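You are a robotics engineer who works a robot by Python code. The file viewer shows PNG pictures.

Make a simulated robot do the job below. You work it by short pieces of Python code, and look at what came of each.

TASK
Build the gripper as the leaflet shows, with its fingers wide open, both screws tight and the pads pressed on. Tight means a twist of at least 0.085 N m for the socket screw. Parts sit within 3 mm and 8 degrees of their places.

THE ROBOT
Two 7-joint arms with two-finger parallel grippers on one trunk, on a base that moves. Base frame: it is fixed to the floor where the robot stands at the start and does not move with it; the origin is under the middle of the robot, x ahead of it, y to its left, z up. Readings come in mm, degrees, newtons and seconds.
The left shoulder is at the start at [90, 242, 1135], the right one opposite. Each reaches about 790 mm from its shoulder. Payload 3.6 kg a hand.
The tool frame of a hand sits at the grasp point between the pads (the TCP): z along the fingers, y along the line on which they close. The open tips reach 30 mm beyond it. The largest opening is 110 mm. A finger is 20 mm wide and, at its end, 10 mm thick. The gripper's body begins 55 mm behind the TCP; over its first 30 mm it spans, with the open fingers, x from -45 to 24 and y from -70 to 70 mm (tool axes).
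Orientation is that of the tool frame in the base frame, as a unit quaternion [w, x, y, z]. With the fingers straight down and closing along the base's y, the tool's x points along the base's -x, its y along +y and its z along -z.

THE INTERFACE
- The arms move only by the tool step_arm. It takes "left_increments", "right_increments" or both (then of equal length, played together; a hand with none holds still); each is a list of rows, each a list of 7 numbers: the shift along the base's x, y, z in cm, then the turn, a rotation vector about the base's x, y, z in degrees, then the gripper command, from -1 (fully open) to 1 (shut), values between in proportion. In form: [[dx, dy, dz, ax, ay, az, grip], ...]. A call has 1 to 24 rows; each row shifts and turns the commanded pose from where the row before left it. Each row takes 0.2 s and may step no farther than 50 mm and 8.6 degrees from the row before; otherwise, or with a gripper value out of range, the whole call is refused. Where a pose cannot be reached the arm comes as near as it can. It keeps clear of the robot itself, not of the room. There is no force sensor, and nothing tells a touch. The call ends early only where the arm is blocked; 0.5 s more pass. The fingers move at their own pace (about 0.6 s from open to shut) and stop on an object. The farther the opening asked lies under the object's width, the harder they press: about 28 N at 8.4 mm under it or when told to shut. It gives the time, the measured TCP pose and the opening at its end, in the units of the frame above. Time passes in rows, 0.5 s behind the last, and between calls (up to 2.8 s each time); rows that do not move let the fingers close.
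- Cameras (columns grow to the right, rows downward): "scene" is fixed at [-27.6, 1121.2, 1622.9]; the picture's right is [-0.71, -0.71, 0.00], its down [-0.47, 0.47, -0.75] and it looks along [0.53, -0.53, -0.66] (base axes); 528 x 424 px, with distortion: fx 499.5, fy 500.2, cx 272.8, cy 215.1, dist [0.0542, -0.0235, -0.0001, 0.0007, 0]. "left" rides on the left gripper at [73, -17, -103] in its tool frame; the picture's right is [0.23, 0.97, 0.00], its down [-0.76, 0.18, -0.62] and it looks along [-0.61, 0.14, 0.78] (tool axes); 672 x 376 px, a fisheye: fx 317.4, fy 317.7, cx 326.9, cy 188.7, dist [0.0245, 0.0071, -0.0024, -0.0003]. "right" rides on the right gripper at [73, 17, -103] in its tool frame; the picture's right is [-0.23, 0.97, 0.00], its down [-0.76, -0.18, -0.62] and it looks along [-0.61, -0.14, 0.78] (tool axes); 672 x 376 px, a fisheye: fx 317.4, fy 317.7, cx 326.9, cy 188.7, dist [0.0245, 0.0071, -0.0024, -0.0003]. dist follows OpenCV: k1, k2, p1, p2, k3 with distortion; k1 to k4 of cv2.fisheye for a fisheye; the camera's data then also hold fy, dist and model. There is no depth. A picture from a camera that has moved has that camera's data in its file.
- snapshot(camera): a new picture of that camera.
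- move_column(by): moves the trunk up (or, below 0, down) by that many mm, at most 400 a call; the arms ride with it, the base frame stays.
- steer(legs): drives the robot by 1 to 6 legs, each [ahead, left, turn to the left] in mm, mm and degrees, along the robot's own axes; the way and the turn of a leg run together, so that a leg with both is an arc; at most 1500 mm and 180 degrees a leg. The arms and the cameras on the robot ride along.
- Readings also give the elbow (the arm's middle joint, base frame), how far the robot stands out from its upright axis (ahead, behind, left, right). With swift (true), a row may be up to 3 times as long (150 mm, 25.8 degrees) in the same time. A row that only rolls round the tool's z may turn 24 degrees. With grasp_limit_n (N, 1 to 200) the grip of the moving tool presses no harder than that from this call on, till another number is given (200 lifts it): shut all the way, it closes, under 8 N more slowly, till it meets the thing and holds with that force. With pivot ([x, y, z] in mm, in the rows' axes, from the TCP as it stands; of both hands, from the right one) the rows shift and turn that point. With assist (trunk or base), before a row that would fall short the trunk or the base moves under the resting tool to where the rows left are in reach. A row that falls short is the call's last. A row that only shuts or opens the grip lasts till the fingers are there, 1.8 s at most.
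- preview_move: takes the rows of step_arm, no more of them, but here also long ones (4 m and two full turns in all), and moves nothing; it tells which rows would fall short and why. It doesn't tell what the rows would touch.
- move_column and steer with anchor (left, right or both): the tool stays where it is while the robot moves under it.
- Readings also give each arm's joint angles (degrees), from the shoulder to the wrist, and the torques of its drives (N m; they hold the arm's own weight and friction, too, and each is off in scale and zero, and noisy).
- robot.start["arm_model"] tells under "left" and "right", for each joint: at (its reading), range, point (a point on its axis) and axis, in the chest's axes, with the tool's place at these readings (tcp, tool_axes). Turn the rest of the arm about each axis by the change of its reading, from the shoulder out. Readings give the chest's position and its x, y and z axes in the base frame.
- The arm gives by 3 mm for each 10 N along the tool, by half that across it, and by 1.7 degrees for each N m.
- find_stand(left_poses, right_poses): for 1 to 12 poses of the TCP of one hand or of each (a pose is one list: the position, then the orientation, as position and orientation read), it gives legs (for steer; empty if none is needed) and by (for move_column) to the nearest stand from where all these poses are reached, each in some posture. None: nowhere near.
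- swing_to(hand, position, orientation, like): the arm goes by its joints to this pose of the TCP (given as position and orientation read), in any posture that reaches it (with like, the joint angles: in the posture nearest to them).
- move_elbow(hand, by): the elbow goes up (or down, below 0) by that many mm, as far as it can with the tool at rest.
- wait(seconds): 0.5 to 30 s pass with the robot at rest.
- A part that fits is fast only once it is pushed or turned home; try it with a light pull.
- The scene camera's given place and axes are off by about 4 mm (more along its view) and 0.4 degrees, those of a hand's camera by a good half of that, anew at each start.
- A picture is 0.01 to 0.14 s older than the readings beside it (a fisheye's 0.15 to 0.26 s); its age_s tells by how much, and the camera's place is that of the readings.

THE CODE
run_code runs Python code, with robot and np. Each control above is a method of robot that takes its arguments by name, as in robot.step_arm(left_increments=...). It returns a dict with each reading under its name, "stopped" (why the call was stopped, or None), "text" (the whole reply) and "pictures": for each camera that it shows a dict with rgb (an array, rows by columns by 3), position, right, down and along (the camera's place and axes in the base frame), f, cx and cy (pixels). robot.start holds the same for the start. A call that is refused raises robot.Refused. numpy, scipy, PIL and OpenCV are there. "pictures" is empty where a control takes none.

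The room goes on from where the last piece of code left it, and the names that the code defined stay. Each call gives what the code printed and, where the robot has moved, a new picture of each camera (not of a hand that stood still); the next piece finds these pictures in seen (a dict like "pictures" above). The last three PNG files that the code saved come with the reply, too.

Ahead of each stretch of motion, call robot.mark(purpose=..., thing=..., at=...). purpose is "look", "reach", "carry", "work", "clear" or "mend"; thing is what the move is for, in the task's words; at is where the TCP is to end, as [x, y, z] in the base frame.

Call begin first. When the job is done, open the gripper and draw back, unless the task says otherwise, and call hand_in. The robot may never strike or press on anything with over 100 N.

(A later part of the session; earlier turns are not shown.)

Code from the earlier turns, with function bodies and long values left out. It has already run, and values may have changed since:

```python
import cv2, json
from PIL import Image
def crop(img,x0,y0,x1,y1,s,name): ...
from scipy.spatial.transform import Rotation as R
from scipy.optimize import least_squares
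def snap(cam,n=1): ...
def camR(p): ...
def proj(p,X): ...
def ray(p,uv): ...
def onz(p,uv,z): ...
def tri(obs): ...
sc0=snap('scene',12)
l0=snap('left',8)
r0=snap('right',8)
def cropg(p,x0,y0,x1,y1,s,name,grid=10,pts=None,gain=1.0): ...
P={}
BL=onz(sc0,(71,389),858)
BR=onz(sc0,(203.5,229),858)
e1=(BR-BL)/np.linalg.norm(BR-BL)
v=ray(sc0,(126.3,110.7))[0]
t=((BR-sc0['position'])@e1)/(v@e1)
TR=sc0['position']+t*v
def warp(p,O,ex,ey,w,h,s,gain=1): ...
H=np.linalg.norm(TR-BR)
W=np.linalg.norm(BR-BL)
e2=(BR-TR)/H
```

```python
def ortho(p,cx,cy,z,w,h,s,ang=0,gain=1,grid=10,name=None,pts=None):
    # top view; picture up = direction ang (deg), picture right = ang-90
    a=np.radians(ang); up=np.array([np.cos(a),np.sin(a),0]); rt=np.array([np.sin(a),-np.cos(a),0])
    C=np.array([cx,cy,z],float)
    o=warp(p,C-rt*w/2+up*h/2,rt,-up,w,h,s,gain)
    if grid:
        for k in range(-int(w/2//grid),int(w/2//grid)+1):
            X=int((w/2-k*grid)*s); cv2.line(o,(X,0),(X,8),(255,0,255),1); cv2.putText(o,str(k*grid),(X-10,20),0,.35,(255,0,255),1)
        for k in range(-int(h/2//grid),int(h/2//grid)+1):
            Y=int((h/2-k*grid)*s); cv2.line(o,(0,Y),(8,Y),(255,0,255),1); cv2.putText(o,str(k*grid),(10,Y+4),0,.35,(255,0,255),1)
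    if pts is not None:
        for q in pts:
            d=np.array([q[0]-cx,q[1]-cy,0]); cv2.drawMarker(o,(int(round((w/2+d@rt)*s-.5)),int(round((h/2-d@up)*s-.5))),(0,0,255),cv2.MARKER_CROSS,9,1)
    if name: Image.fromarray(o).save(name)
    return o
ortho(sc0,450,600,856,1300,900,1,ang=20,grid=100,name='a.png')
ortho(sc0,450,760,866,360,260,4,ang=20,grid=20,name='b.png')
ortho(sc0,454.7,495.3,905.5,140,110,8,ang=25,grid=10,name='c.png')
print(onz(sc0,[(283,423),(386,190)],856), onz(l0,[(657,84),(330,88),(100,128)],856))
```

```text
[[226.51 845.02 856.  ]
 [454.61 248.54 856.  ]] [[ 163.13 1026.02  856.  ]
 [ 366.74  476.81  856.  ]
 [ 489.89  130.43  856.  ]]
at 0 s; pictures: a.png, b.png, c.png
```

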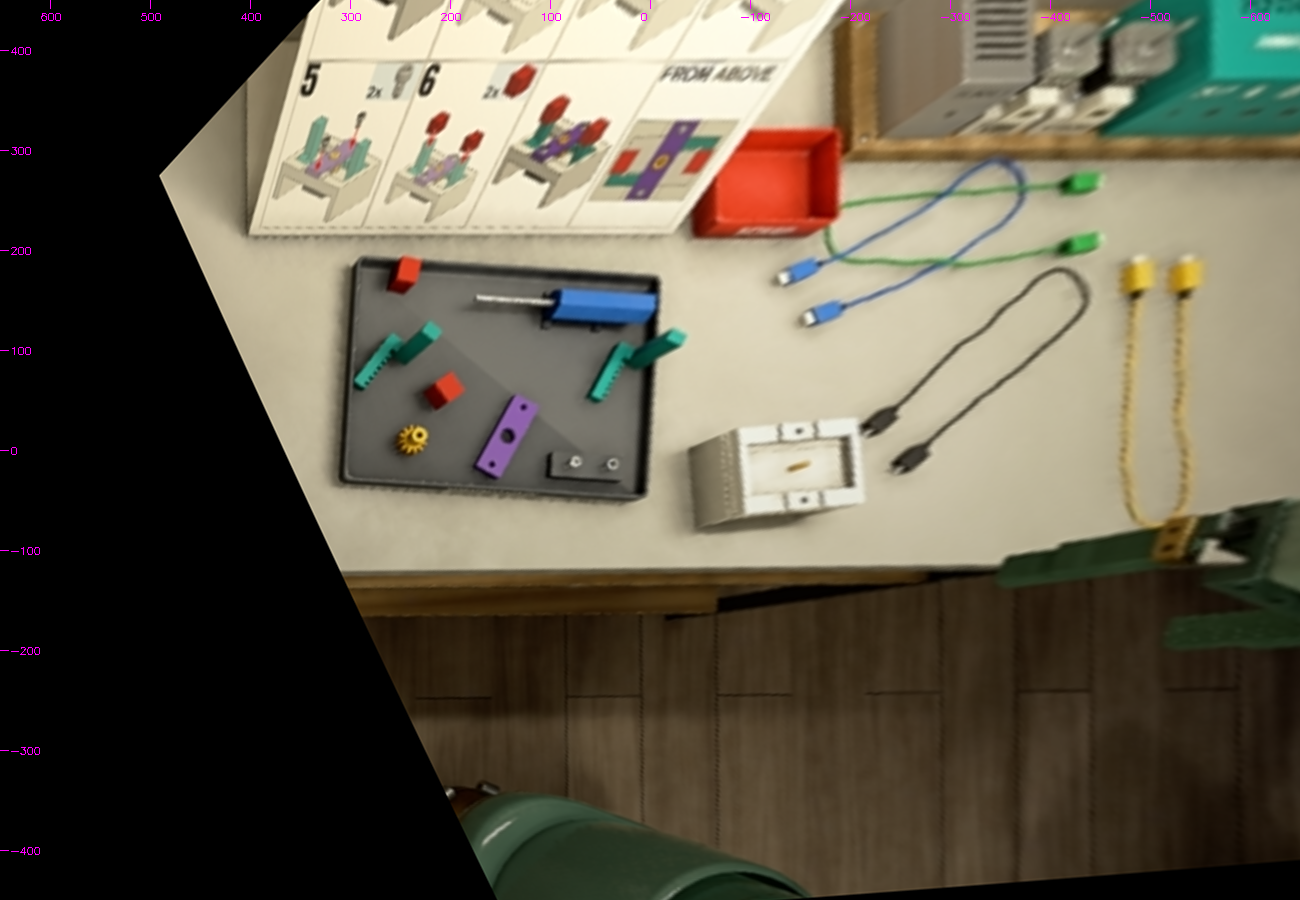

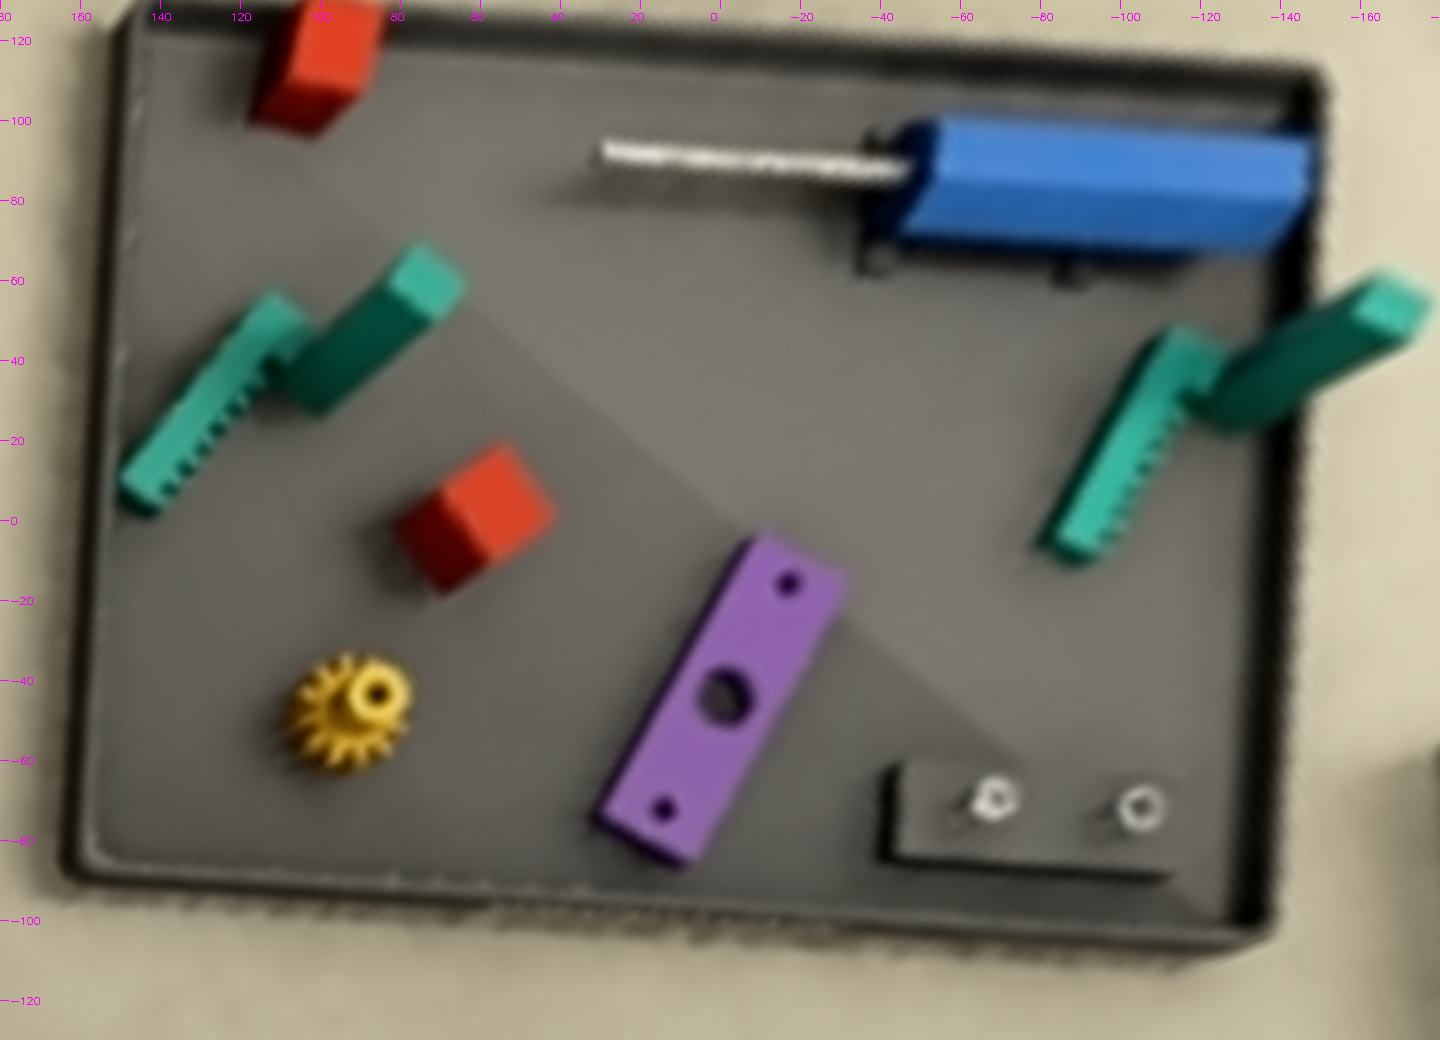

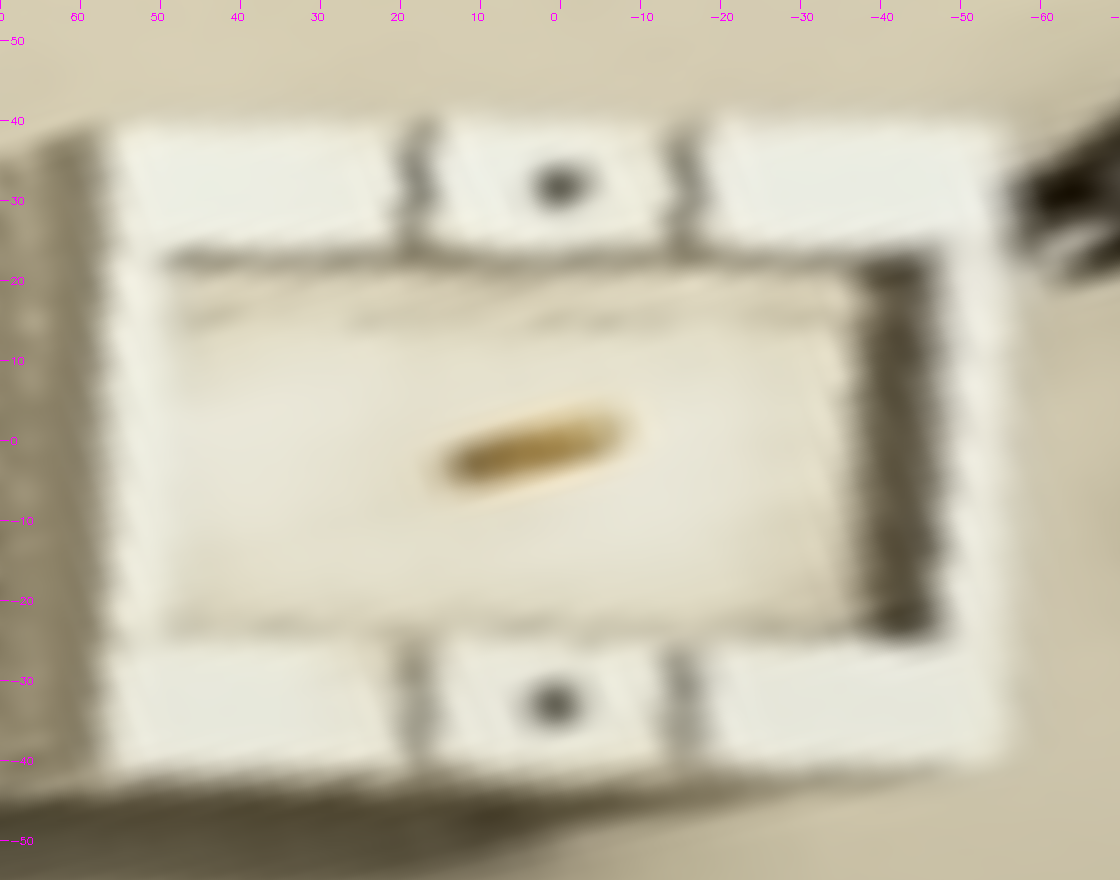

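```python
ortho(l0,200,700,0,2400,1800,0.5,ang=20,grid=200,name='a.png')
cropg(l0,0,0,672,376,2,'b.png',grid=20)
def Rdown(yaw):
    # tool z down; camera side (tool +x) points to yaw+180; closing axis (tool y) at yaw+90
    return R.from_euler('z',yaw,degrees=True)*R.from_quat([0,1,0,0])
def q_wxyz(r):
    q=r.as_quat(); return [q[3],q[0],q[1],q[2]]
def r_from(q): return R.from_quat([q[1],q[2],q[3],q[0]])
pose=lambda p,r:[float(v) for v in list(p)+q_wxyz(r)]
Lp=[pose((520,895,890),Rdown(20)),pose((372,831,890),Rdown(20)),pose((455,495,930),Rdown(25)),pose((525,648,920),Rdown(0)),pose((450,865,920),Rdown(70))]
Rp=[pose((455,495,930),Rdown(25)),pose((484,509,1100),Rdown(25)),pose((425,481,1100),Rdown(25))]
r=robot.find_stand(left_poses=Lp,right_poses=Rp);print(r['text'])
r=robot.find_stand(left_poses=Lp);print(r['text'])
```

```text
legs: [[150.0, 375.0, 0.0]]
by: 0.0
legs: [[75.0, 300.0, 0.0]]
by: -100.0
at 0 s; pictures: scene, a.png, b.png
```

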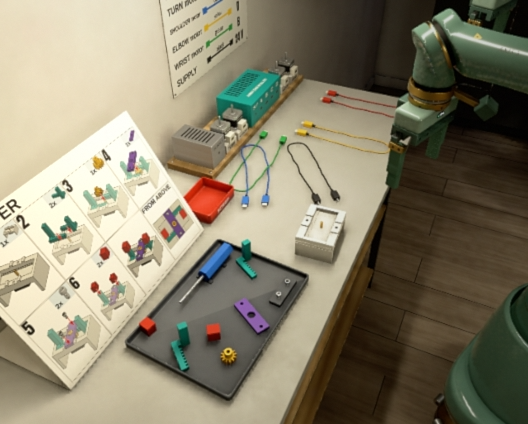

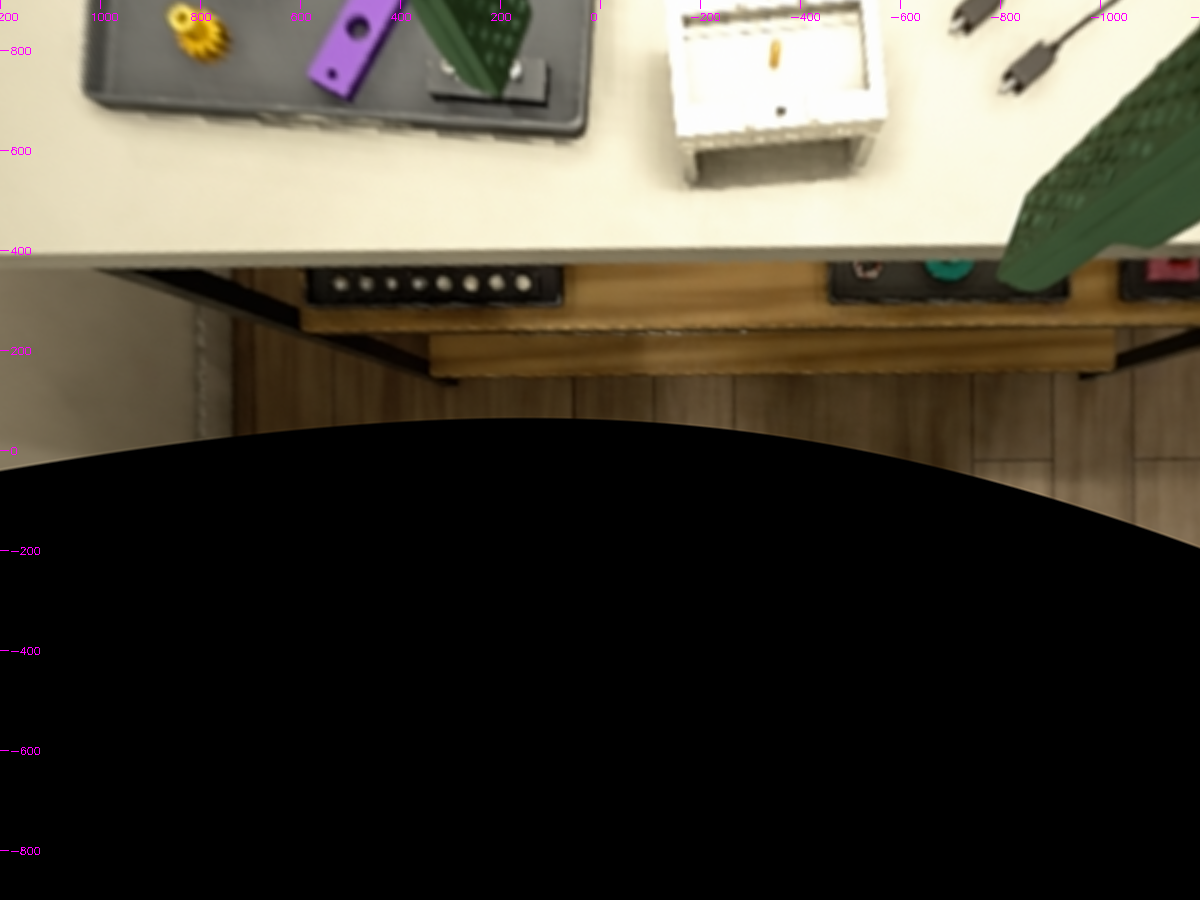

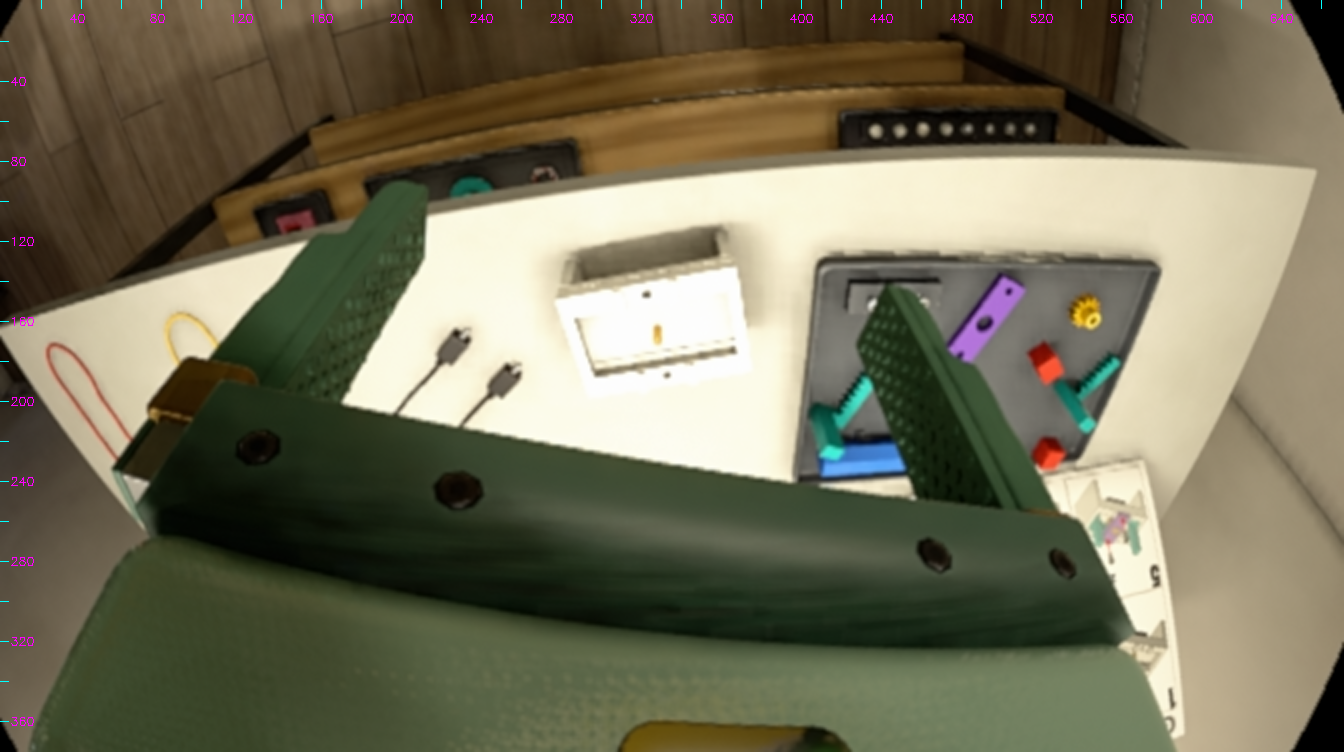

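```python
AM=robot.start['arm_model']
def fk(hand,q,chest_p,chest_R):
    m=AM[hand]; Rr=np.eye(3); t=np.zeros(3); pts=[]
    for i in range(7):
        a=np.array(m['axis'][i]);a=a/np.linalg.norm(a);p=np.array(m['point'][i])
        pts.append(Rr@p+t)
        Ri=R.from_rotvec(a*np.radians(q[i]-m['at'][i])).as_matrix()
        t=t+Rr@(p-Ri@p); Rr=Rr@Ri
    tp=Rr@np.array(m['tcp'])+t; tR=Rr@np.array(m['tool_axes']).T
    return chest_p+chest_R@tp, chest_R@tR, [chest_p+chest_R@p for p in pts]
cp0=np.array(robot.start['chest position']);cR0=np.array(robot.start['chest axes']).T
print(fk('left',robot.start['left_joint angles'],cp0,cR0))
def ik(hand,p,r,q0,cp,cR,w=0.02):
    lo,hi=np.array(AM[hand]['range']).T
    def f(q):
        a,b,_=fk(hand,q,cp,cR)
        return np.r_[a-p,np.degrees(R.from_matrix(b@r.as_matrix().T).as_rotvec())*3,w*(q-q0)]
    s=least_squares(f,np.clip(q0,lo+.1,hi-.1),bounds=(lo,hi))
    return s.x,np.linalg.norm(s.fun[:6])
def test(n,u,seq,hand):
    th=20;Rb=R.from_euler('z',th,degrees=True); o=Rb.apply([n,u,0])
    p=np.array(robot.start[hand+'_position']);r=r_from(robot.start[hand+'_orientation']);rows=[];yaw=0
    for (q,y) in seq:
        q=Rb.inv().apply(np.array(q)-o); 
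        rows.append([*((q-p)/10),0,0,(y-th)-yaw,-1]);p=q;yaw=y-th
    return robot.preview_move(**{hand+'_increments':[[float(v) for v in x] for x in rows]})['text']
print(test(120,370,[((525,648,920),-10),((470,457,980),-65),((470,457,945),-65),((450,865,980),-20),((450,865,920),-20),((440,533,980),115),((440,533,945),115)],'left'))
print(test(120,370,[((372,831,900),20),((455,495,945),25),((408,744,892),-10),((455,495,935),25),((520,895,895),-20),((470,457,965),25),((555,730,890),110)],'left'))
print(test(120,370,[((484,509,1080),25),((484,509,1080),-100),((484,509,1080),20),((484,509,1080),120),((425,481,1080),120)],'right'))
```

```text
(array([ 300.5 ,  457.01, 1140.38]), array([[-1., -0., -0.],
       [-0.,  1.,  0.],
       [ 0.,  0., -1.]]), [array([  90.57,  173.4 , 1133.58]), array([  90.57,  241.5 , 1133.57]), array([  58.7 ,  306.18, 1193.26]), array([  11.42,  464.43, 1339.04]), array([ 106.79,  476.53, 1349.53]), array([ 300.72,  456.93, 1330.42]), array([ 300.64,  457.02, 1275.37])])
left hand would fall short: row 1, 2, 3, 4, 6, 7 (row 1: joint 1, 2 at its end (1 is at the shoulder); short by 127.0 mm and 7.0 degrees; another posture of the arm reaches the last pose; with assist the robot looks for a place from which the rows are in reach)
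left hand would fall short: row 2, 3, 4, 5, 6, 7 (row 2: joint 1, 2 at its end (1 is at the shoulder); short by 210.0 mm and 3.0 degrees; another posture of the arm reaches the last pose; with assist the robot looks for a place from which the rows are in reach)
right hand would fall short: row 4, 5 (row 4: joint 7 at its end (1 is at the shoulder); short by 1.0 mm and 76.0 degrees; another posture of the arm reaches the last pose; with assist the robot looks for a place from which the rows are in reach)
at 0 s; pictures: scene
```

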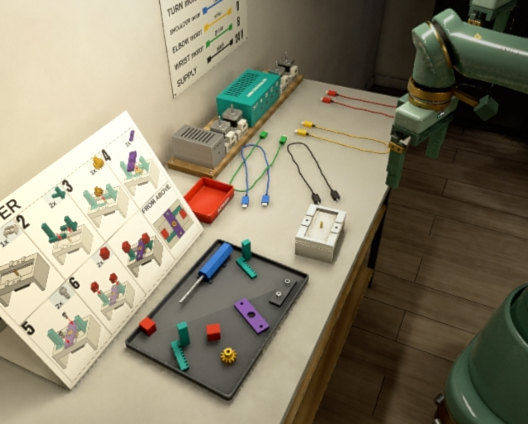

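```python
rng=np.random.default_rng(0)
def chest_for(n,u,dz=0):
    Rb=R.from_euler('z',20,degrees=True); o=Rb.apply([n,u,0])
    return o+Rb.apply(cp0)+[0,0,dz], Rb.as_matrix()@cR0
def best(hand,p,r,cp,cR,N=25):
    lo,hi=np.array(AM[hand]['range']).T; mid=(lo+hi)/2; half=(hi-lo)/2
    out=[]
    for k in range(N):
        q0=rng.uniform(lo,hi)
        def f(q):
            a,b,_=fk(hand,q,cp,cR)
            return np.r_[a-p,np.degrees(R.from_matrix(b@r.as_matrix().T).as_rotvec())*3,0.7*((q-mid)/half)**3]
        s=least_squares(f,q0,bounds=(lo,hi),max_nfev=80)
        if np.linalg.norm(s.fun[:6])<1 and not any(np.abs(s.x-o).max()<12 for o in out): out.append(s.x)
    return out
cp,cR=chest_for(120,370)
import time;t0=time.time()
for p,y in [((470,457,945),25),((520,895,895),20)]:
    print(p)
    for q in best('left',np.array(p),Rdown(y),cp,cR,14): print(np.round(q),fk('left',q,cp,cR)[2][3])
print(time.time()-t0)
```

```text
(470, 457, 945)
[ 110.   -7. -102.   73. -107.   97. -126.] [ 296.78  685.53 1175.73]
[ 102.   -7.  -90.   73.  126. -109.  120.] [ 298.96  690.59 1136.25]
(520, 895, 895)
[  88.   20.  -61.   36.  101. -115.   50.] [ 238.47  827.78 1078.74]
[  83.   17.  -42.   36.   87. -122.   50.] [ 242.47  815.92 1061.79]
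[  98.   22.  -94.   36. -119.  101.  163.] [ 237.99  835.45 1113.44]
[ 83.  -6.  39.  36.  97. 124. 120.] [ 278.93  736.92 1057.29]
[100. -12. 103.  36.  50.  98. 126.] [ 293.55  718.27 1121.93]
6.288661479949951
at 0 s; pictures: none, as the robot has not moved
```

```python
HC=np.array([454.7,495.3,905.5])
def Rside(az,pitch):
    # tool z toward azimuth az, pitched down by pitch; camera (tool +x) on top
    a=np.radians(az);p=np.radians(pitch)
    z=np.array([np.cos(a)*np.cos(p),np.sin(a)*np.cos(p),-np.sin(p)])
    x=np.array([np.cos(a)*np.sin(p),np.sin(a)*np.sin(p),np.cos(p)])
    return R.from_matrix(np.array([x,np.cross(z,x),z]).T)
def obs_pose(az,el,dist,pitch):
    a=np.radians(az);e=np.radians(el)
    cam=HC+dist*np.array([-np.cos(a)*np.cos(e),-np.sin(a)*np.cos(e),np.sin(e)])
    r=Rside(az,pitch); return cam-r.apply([73,17,-103]),r
for az in (85,95):
    p,r=obs_pose(az,32,275,8);print(az,p,np.linalg.norm((p-HC)[:2]))
    for q in best('right',p,r,cp,cR,14): print(np.round(q),fk('right',q,cp,cR)[2][3])
print('left A')
for y in (79.4,-10.6):
  for q in best('left',np.array([525,648,1000.]),Rdown(y),cp,cR,10): print(y,np.round(q),fk('left',q,cp,cR)[2][3])
```

```text
85 [425.44 355.94 964.6 ] 142.39368596426596
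[ -39.  116.    7.  133. -100.  -42.   10.] [ 368.14  -26.55 1200.94]
[ -2.  65.  -7. 133. 132. -30. 120.] [249.04 -72.65 995.89]
[  18.  -14.   35.  133.  137. -147. -172.] [189.3  269.63 832.05]
[  85.   84. -107.  133. -148.  -20.   41.] [ 312.03  -77.26 1109.17]
[ -2.  44.   5. 133. -91.  54. -66.] [205.54 -20.44 909.44]
95 [450.09 352.98 964.6 ] 142.393685964266
[  9.  52.  -5. 122. 138. -60. 131.] [259.69 -30.53 940.3 ]
[  27.   74.  -36.  122.  -36.   40. -103.] [ 302.97  -67.79 1042.05]
[ -41.  123.    9.  122. -114.  -54.   33.] [ 388.21    0.74 1215.76]
[  9.  46.  -0. 122. -82.  67. -80.] [250.09 -11.28 915.65]
[ 124.   -8.  147.  122.  -18. -154.   66.] [ 423.45  317.32 1233.8 ]
left A
79.4 [ 111.   11.  -96.   64.  136. -110.  148.] [ 267.79  780.66 1182.04]
-10.6 [ 108.   11.  -92.   64. -121.  114.  165.] [ 268.77  781.82 1172.14]
-10.6 [ 104.   11.  -84.   64.  131. -120.   64.] [ 270.8   781.65 1153.48]
-10.6 [ 86.   2. -47.  64. 159. 164. 122.] [ 279.68  743.84 1069.64]
at 0 s; pictures: none, as the robot has not moved
```

```python
def show(r,hands=('left','right')):
    print('t',r['t'],'stopped',r['stopped'])
    for h in hands:
        rr=r_from(r[h+'_orientation']);M=rr.as_matrix()
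        print(h,r[h+'_position'],'yaw %.2f'%np.degrees(np.arctan2(-M[1,0],-M[0,0])),'z',np.round(M[:,2],4).tolist(),'open',r[h+'_opening'])
        print('   q',r[h+'_joint angles'],'tau',r[h+'_joint torques'])
Rb=R.from_euler('z',20,degrees=True); tgt=Rb.apply([112,380,0])
leg=R.from_euler('z',-10,degrees=True).apply(tgt)/(np.sin(np.radians(10))/np.radians(10))
print(tgt,leg)
robot.mark(purpose='reach',thing='finger racks in the tray',at=[120.,890.,1140.])
last=robot.steer(legs=[[float(leg[0]),float(leg[1]),20.]])
print(last['text'])
```

```text
[-24.72 395.39   0.  ] [ 44.54 395.68   0.  ]
t: 2.9
left_position: [103.2, 905.4, 1141.9]
left_orientation: [0.001, -0.176, 0.984, -0.001]
left_opening: 110.0
left_joint angles: [39.5, 136.3, -20.6, 118.1, 163.9, -101.8, 37.4]
left_joint torques: [0.84, 9.14, 5.27, -2.96, -0.04, 0.07, 0.01]
left_elbow: [-172.7, 811.6, 1341.4]
right_position: [347.1, 558.8, 1193.6]
right_orientation: [-0.001, -0.175, 0.985, 0.0]
right_opening: 110.0
right_joint angles: [141.3, 2.5, -92.9, 79.9, -90.0, 118.1, -141.3]
right_joint torques: [12.74, 4.85, 5.67, -4.84, 0.16, -0.11, 0.03]
right_elbow: [368.4, 273.9, 1334.4]
trunk travel left (down, up): [-252.0, 511.0]
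robot x, y, heading: [-22.3, 376.1, 20.5]
stands out: [467.0, 298.0, 536.0, 301.0]
chest position: [46.0, 397.2, 1138.0]
chest axes: [[0.9205, 0.3389, -0.1944], [-0.3454, 0.9384, 0.0005], [0.1826, 0.0667, 0.9809]]
at 3 s; pictures: scene, right, left
```

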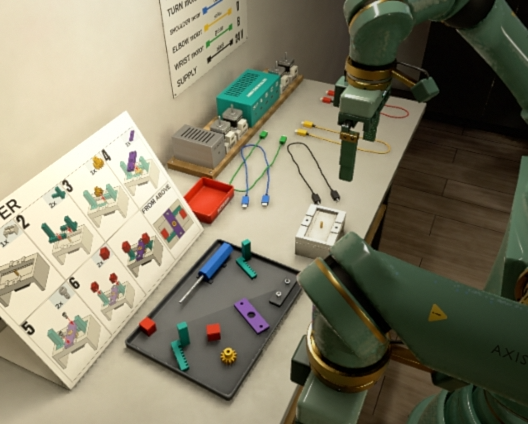

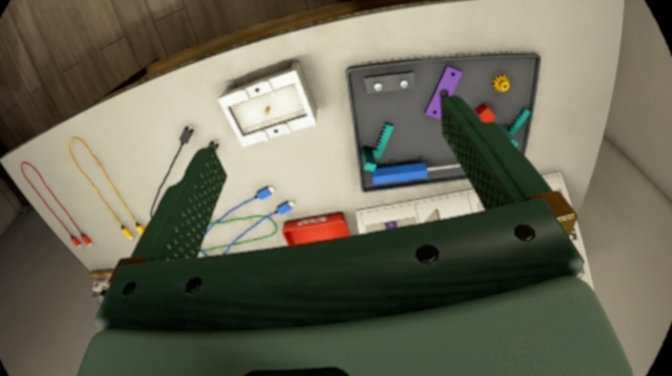

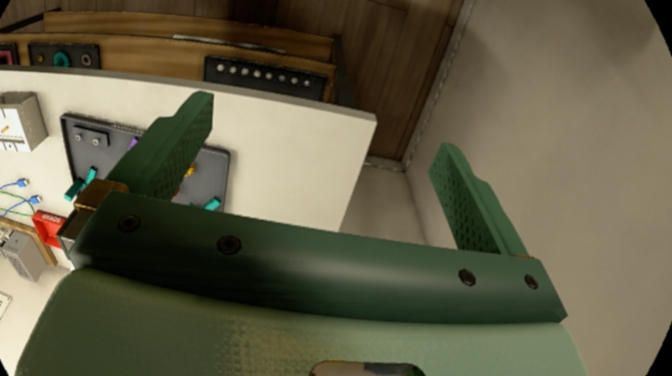

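```python
r1=snap('right',8); l1=snap('left',6)
cropg(r1,210,50,330,155,9,'a.png')
cropg(r1,340,45,550,200,6,'b.png')
cp=np.array(last['chest position']);cR=np.array(last['chest axes']).T
from scipy.spatial.transform import Slerp
cmd={h:(np.array(last[h+'_position'],float),r_from(last[h+'_orientation'])) for h in('left','right')}
grip={'left':-1.,'right':-1.}
def g_of(w): return float(np.clip(1-2*w/110.,-1,1))
def path_rows(start,wps,g0,g1=None,step=35.,astep=7.5,nmin=3,blend=25.,gspan=(0,1)):
    # wps: list of (p,r); flowing path with rounded corners and eased ends
    ps=[np.array(start[0],float)]+[np.array(w[0],float) for w in wps]; rs=[start[1]]+[w[1] for w in wps]
    seg=[max(np.linalg.norm(ps[i+1]-ps[i])/step,np.degrees((rs[i+1]*rs[i].inv()).magnitude())/astep,1e-4) for i in range(len(wps))]
    s=np.r_[0,np.cumsum(seg)];T=s[-1]
    sl=Slerp(s,R.concatenate(rs))
    def pos(t):
        for i in range(1,len(ps)-1):
            b=min(blend/step,seg[i-1]/2,seg[i]/2)
            if abs(t-s[i])<b:
                A=ps[i]+(ps[i-1]-ps[i])*b/seg[i-1];B=ps[i]+(ps[i+1]-ps[i])*b/seg[i];w=(t-s[i]+b)/(2*b)
                return (1-w)**2*A+2*w*(1-w)*ps[i]+w*w*B
        return np.array([np.interp(t,s,[p[k] for p in ps]) for k in range(3)])
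    n=max(nmin,int(np.ceil(T+1.7)))
    v=np.ones(n)
    if n>=5: v[0]=.45;v[-1]=.3;v[-2]=.65; v[1]=.9
    elif n>=3: v[0]=.6;v[-1]=.45
    ts=np.minimum(np.cumsum(v)/v.sum()*T,T)
    rows=[];pp,rp=ps[0],rs[0]
    if g1 is None: g1=g0
    for k,t in enumerate(ts):
        p=pos(t);r=sl(t); f=np.clip(((k+1)/n-gspan[0])/(gspan[1]-gspan[0]),0,1)
        rows.append([float(x) for x in [*((p-pp)/10),*np.degrees((r*rp.inv()).as_rotvec()),g0+(g1-g0)*f]]);pp,rp=p,r
    return rows
for az in (90,95,100):
    p,r=obs_pose(az,32,280,8)
    rows=path_rows(cmd['right'],[(p+[0,-20,110],Slerp([0,1],R.concatenate([cmd['right'][1],r]))(.8)),(p,r)],-1,astep=8)
    print(az,p,len(rows),robot.preview_move(right_increments=rows)['text'])
```

```text
90 [437.7  349.68 967.25] 18 every row is in reach
95 [450.46 348.76 967.25] 18 every row is in reach
100 [463.24 348.94 967.25] 18 every row is in reach
at 3 s; pictures: scene, a.png, b.png
```

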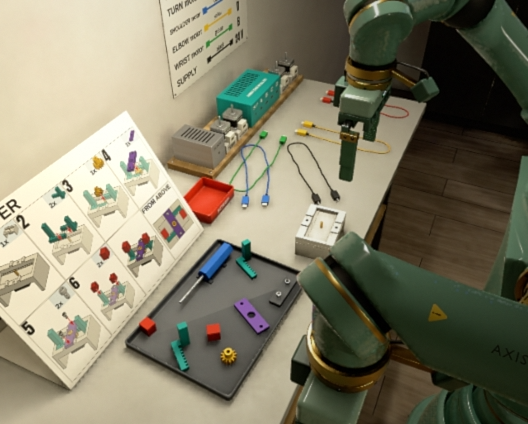

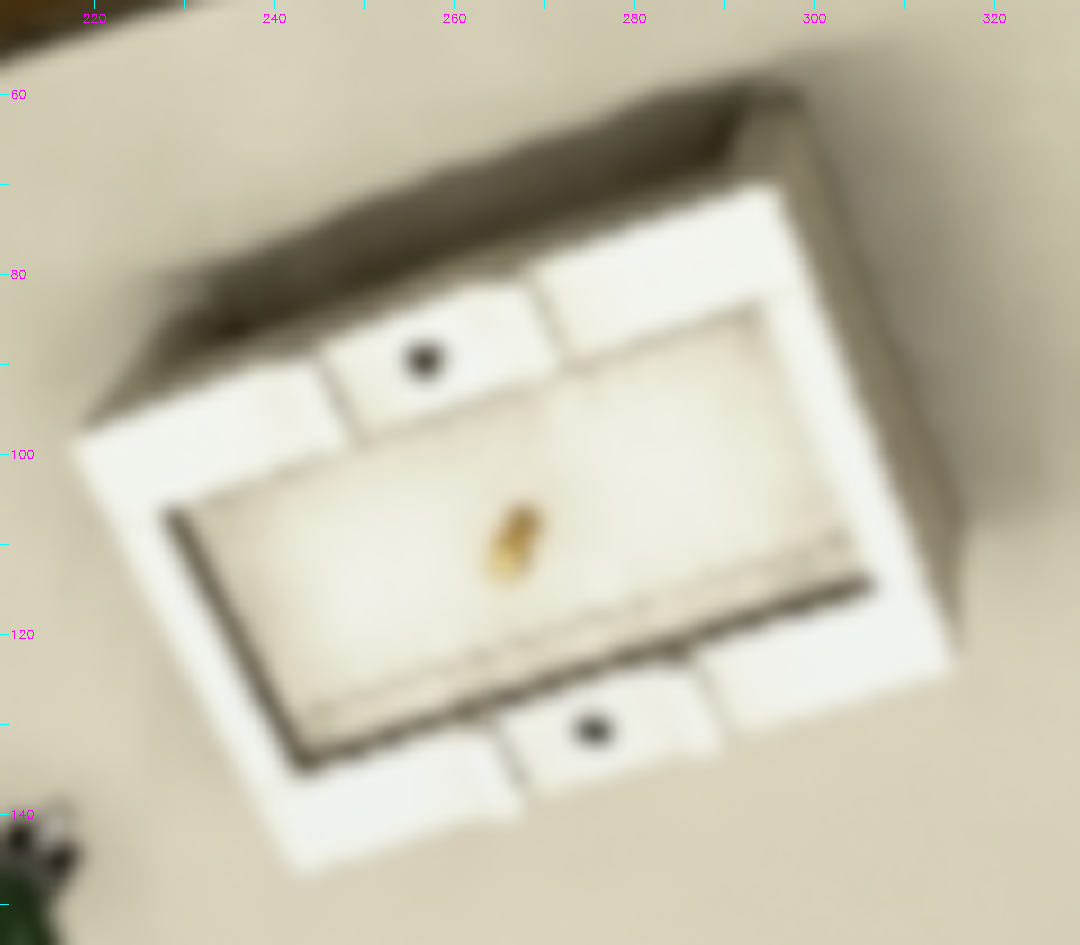

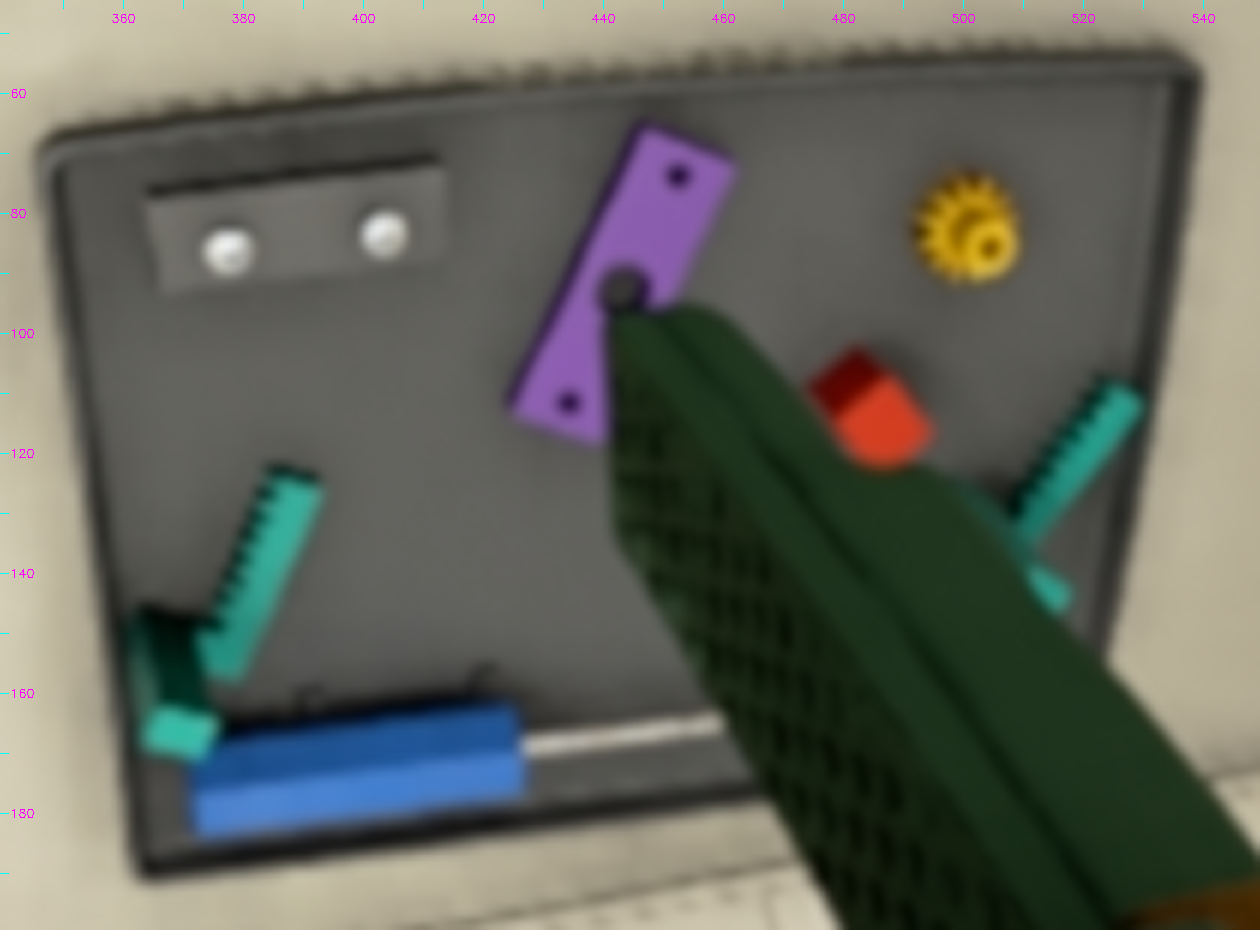

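```python
LOG=[]
def run_rows(hand,rows,**kw):
    global last
    for i in range(0,len(rows),24):
        last=robot.step_arm(**{hand+'_increments':rows[i:i+24]},**kw)
        LOG.append({k:v for k,v in last.items() if k not in('pictures','text')})
        if last['stopped']:
            print('STOPPED',last['text']); cmd[hand]=(np.array(last[hand+'_position'],float),r_from(last[hand+'_orientation'])); grip[hand]=rows[min(i+23,len(rows)-1)][6]; return last
    p,r=cmd[hand]
    for x in rows: p=p+np.array(x[:3])*10; r=R.from_rotvec(np.radians(x[3:6]))*r
    cmd[hand]=(p,r); grip[hand]=rows[-1][6]
    return last
def err(hand):
    p,r=cmd[hand]; return np.array(last[hand+'_position'])-p, np.degrees((r_from(last[hand+'_orientation'])*r.inv()).as_rotvec())
def go(hand,wps,w=None,purpose=None,thing=None,kw={},**k):
    if purpose: robot.mark(purpose=purpose,thing=thing,at=[float(v) for v in wps[-1][0]])
    rows=path_rows(cmd[hand],wps,grip[hand],None if w is None else g_of(w),**k)
    r=run_rows(hand,rows,**kw); show(r,(hand,)); print('   err',*err(hand)); return r
p,r=obs_pose(95,32,280,8)
go('right',[(p+[0,-20,110],Slerp([0,1],R.concatenate([cmd['right'][1],r]))(.8)),(p,r)],purpose='reach',thing='housing',astep=7.8)
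print(last['right_elbow'],last['chest position'])
r2=snap('right',10)
cropg(r2,220,60,440,240,5,'a.png')
```

```text
t 7.6 stopped None
right [449.0, 348.1, 966.5] yaw -84.25 z [-0.0871, 0.9861, -0.1418] open 110.0
   q [62.7, 77.7, -75.7, 120.7, -17.2, 35.2, -116.5] tau [9.11, 6.42, 6.58, 0.64, 0.51, 0.26, 0.03]
   err [-1.46 -0.66 -0.75] [-0.14 -0.11  0.06]
[321.6, -75.9, 1082.5] [46.0, 397.4, 1138.2]
at 8 s; pictures: scene, right, a.png
```

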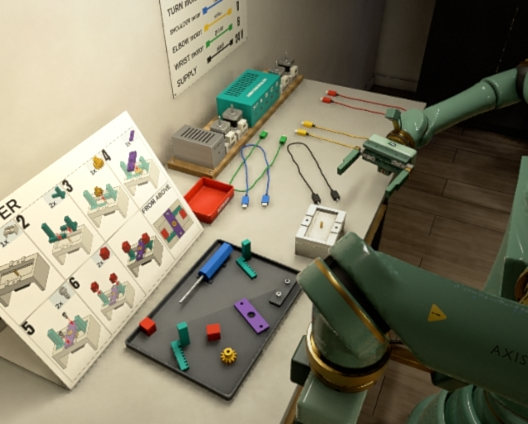

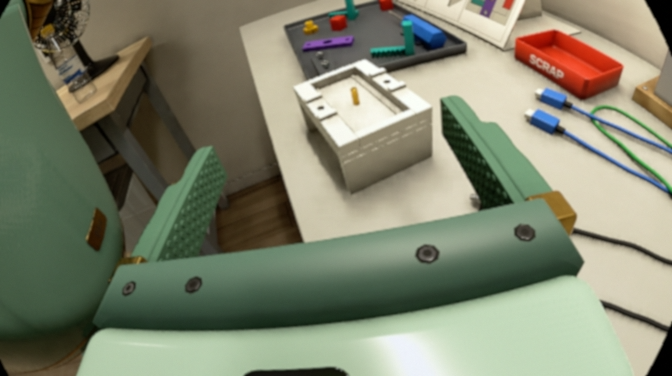

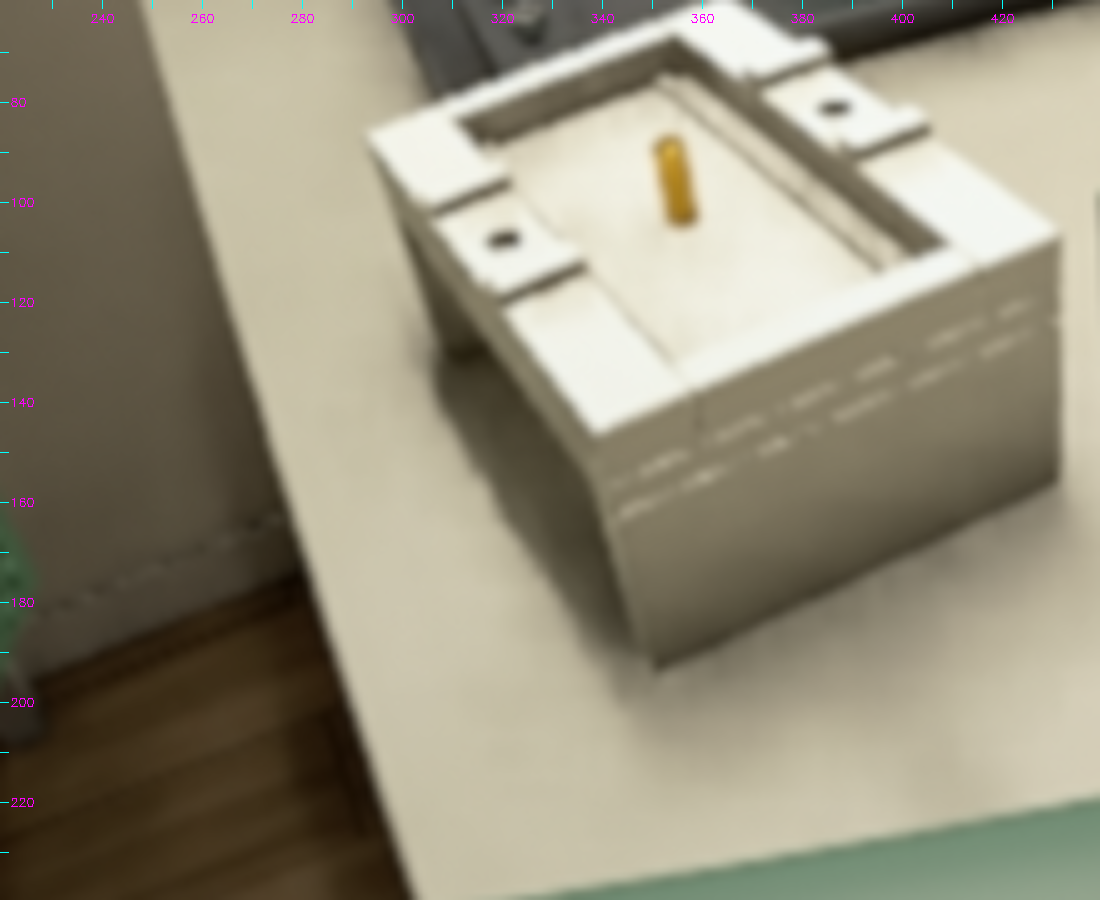

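```python
cp=np.array(last['chest position']);cR=np.array(last['chest axes']).T
q0=np.array(last['left_joint angles'])
pA=np.array([524.8,648.6,1020.]);rA=Rdown(79.4)
qA,e=ik('left',pA,rA,np.array([112,11,-96,66,134,-110,148.]),cp,cR);print(qA,e)
for t in np.linspace(0,1,11):
    a,b,pts=fk('left',q0+(qA-q0)*t,cp,cR); print(round(t,1),a,Rb.inv().apply(a)[:2],b[:,2],'elbow',pts[3])
for nm,ob in [('holeR',[(sc0,(335.9,226.9)),(l0,(322.8,146.8)),(r1,(256.6,89.5)),(r2,(320.4,107.3))]),('holeF',[(sc0,(306.4,219.7)),(l0,(333.0,187.1)),(r1,(275.4,130.7)),(r2,(386.4,81.1))])]:
    print(nm,tri(ob),tri(ob[2:]))
```

```text
[ 112.07   10.3   -95.19   59.6   138.1  -113.29  145.49] 0.003114804991842061
0.0 [ 103.42  905.07 1140.88] [406.74 815.12] [-0. -0. -1.] elbow [-170.76  812.88 1339.75]
0.1 [ 115.35  933.85 1111.16] [427.79 838.08] [ 0.13 -0.14 -0.98] elbow [-179.99  856.47 1280.97]
0.2 [ 142.27  950.49 1073.2 ] [458.78 844.51] [ 0.22 -0.27 -0.94] elbow [-166.99  893.1  1221.41]
0.3 [ 184.82  951.59 1034.19] [499.14 830.99] [ 0.26 -0.39 -0.88] elbow [-132.94  920.81 1167.87]
0.4 [ 239.6   935.74 1000.88] [545.19 797.36] [ 0.25 -0.48 -0.84] elbow [ -81.4   937.67 1126.06]
0.5 [300.48 903.86 977.79] [591.5  746.58] [ 0.2  -0.54 -0.82] elbow [ -17.74  942.04 1099.99]
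0.6 [360.74 859.19 966.6 ] [632.84 683.99] [ 0.12 -0.55 -0.83] elbow [  51.5   932.75 1091.44]
0.7 [414.98 806.58 966.64] [665.82 616.01] [ 0.04 -0.5  -0.86] elbow [ 119.47  909.3  1099.86]
0.8 [460.37 751.38 976.21] [689.59 548.61] [-0.02 -0.39 -0.92] elbow [ 179.86  872.07 1122.49]
0.9 [496.59 697.98 994.03] [705.37 486.04] [-0.04 -0.22 -0.98] elbow [ 227.55  822.31 1154.81]
1.0 [ 524.8  648.6 1020. ] [714.98 429.99] [-0.  0. -1.] elbow [ 259.19  762.25 1191.16]
holeR (array([422.8 , 481.39, 911.72]), [array([ 1. , -1.7]), array([0.5, 0.5]), array([ 3.2, -0.1]), array([0.1, 3.4])]) (array([422.83, 478.5 , 916.16]), [array([0.3, 1. ]), array([-1.4,  1. ])])
holeF (array([481.06, 508.46, 911.65]), [array([ 1.2, -1.6]), array([0.4, 0.8]), array([3., 0.]), array([0.3, 3.5])]) (array([480.13, 505.08, 916.36]), [array([0.1, 0.8]), array([-1. ,  0.8])])
at 8 s; pictures: none, as the robot has not moved
```

```python
pA=np.array([518.,652.,1090.])
qA,e=ik('left',pA,rA,qA,cp,cR);print(qA,e)
print(min(fk('left',q0+(qA-q0)*t,cp,cR)[0][2] for t in np.linspace(0,1,21)))
robot.mark(purpose='reach',thing='first finger rack',at=pA.tolist())
last=robot.swing_to(hand='left',position=pA.tolist(),orientation=[float(v) for v in q_wxyz(rA)],like=[float(v) for v in qA])
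show(last);cmd['left']=(pA,rA);print(err('left'),last['chest position'])
l2=snap('left',8); sc1=snap('scene',8); r3=snap('right',6)
cropg(l2,100,0,572,260,3,'a.png',grid=20)
print(r3['position']-r2['position'])
```

```text
[ 119.45    9.46  -95.13   56.03  148.09 -121.78  148.07] 0.004628093411340132
1003.2793458655201
t 11.7 stopped None
left [517.8, 651.9, 1088.6] yaw 79.45 z [0.0, 0.0, -1.0] open 110.0
   q [118.6, 9.4, -94.3, 55.7, 147.3, -122.0, 148.1] tau [16.95, 1.24, 5.54, -0.53, 0.16, 0.08, -0.01]
right [449.4, 348.6, 966.4] yaw -84.19 z [-0.0892, 0.9859, -0.1419] open 110.0
   q [62.6, 77.4, -75.9, 120.4, -17.2, 35.2, -116.8] tau [9.03, 6.77, 6.59, 0.66, 0.59, 0.31, 0.0]
(array([-0.2, -0.1, -1.4]), array([0.  , 0.  , 0.05])) [45.0, 397.5, 1141.1]
[ 0.5  0.5 -0.1]
at 12 s; pictures: scene, left, a.png
```

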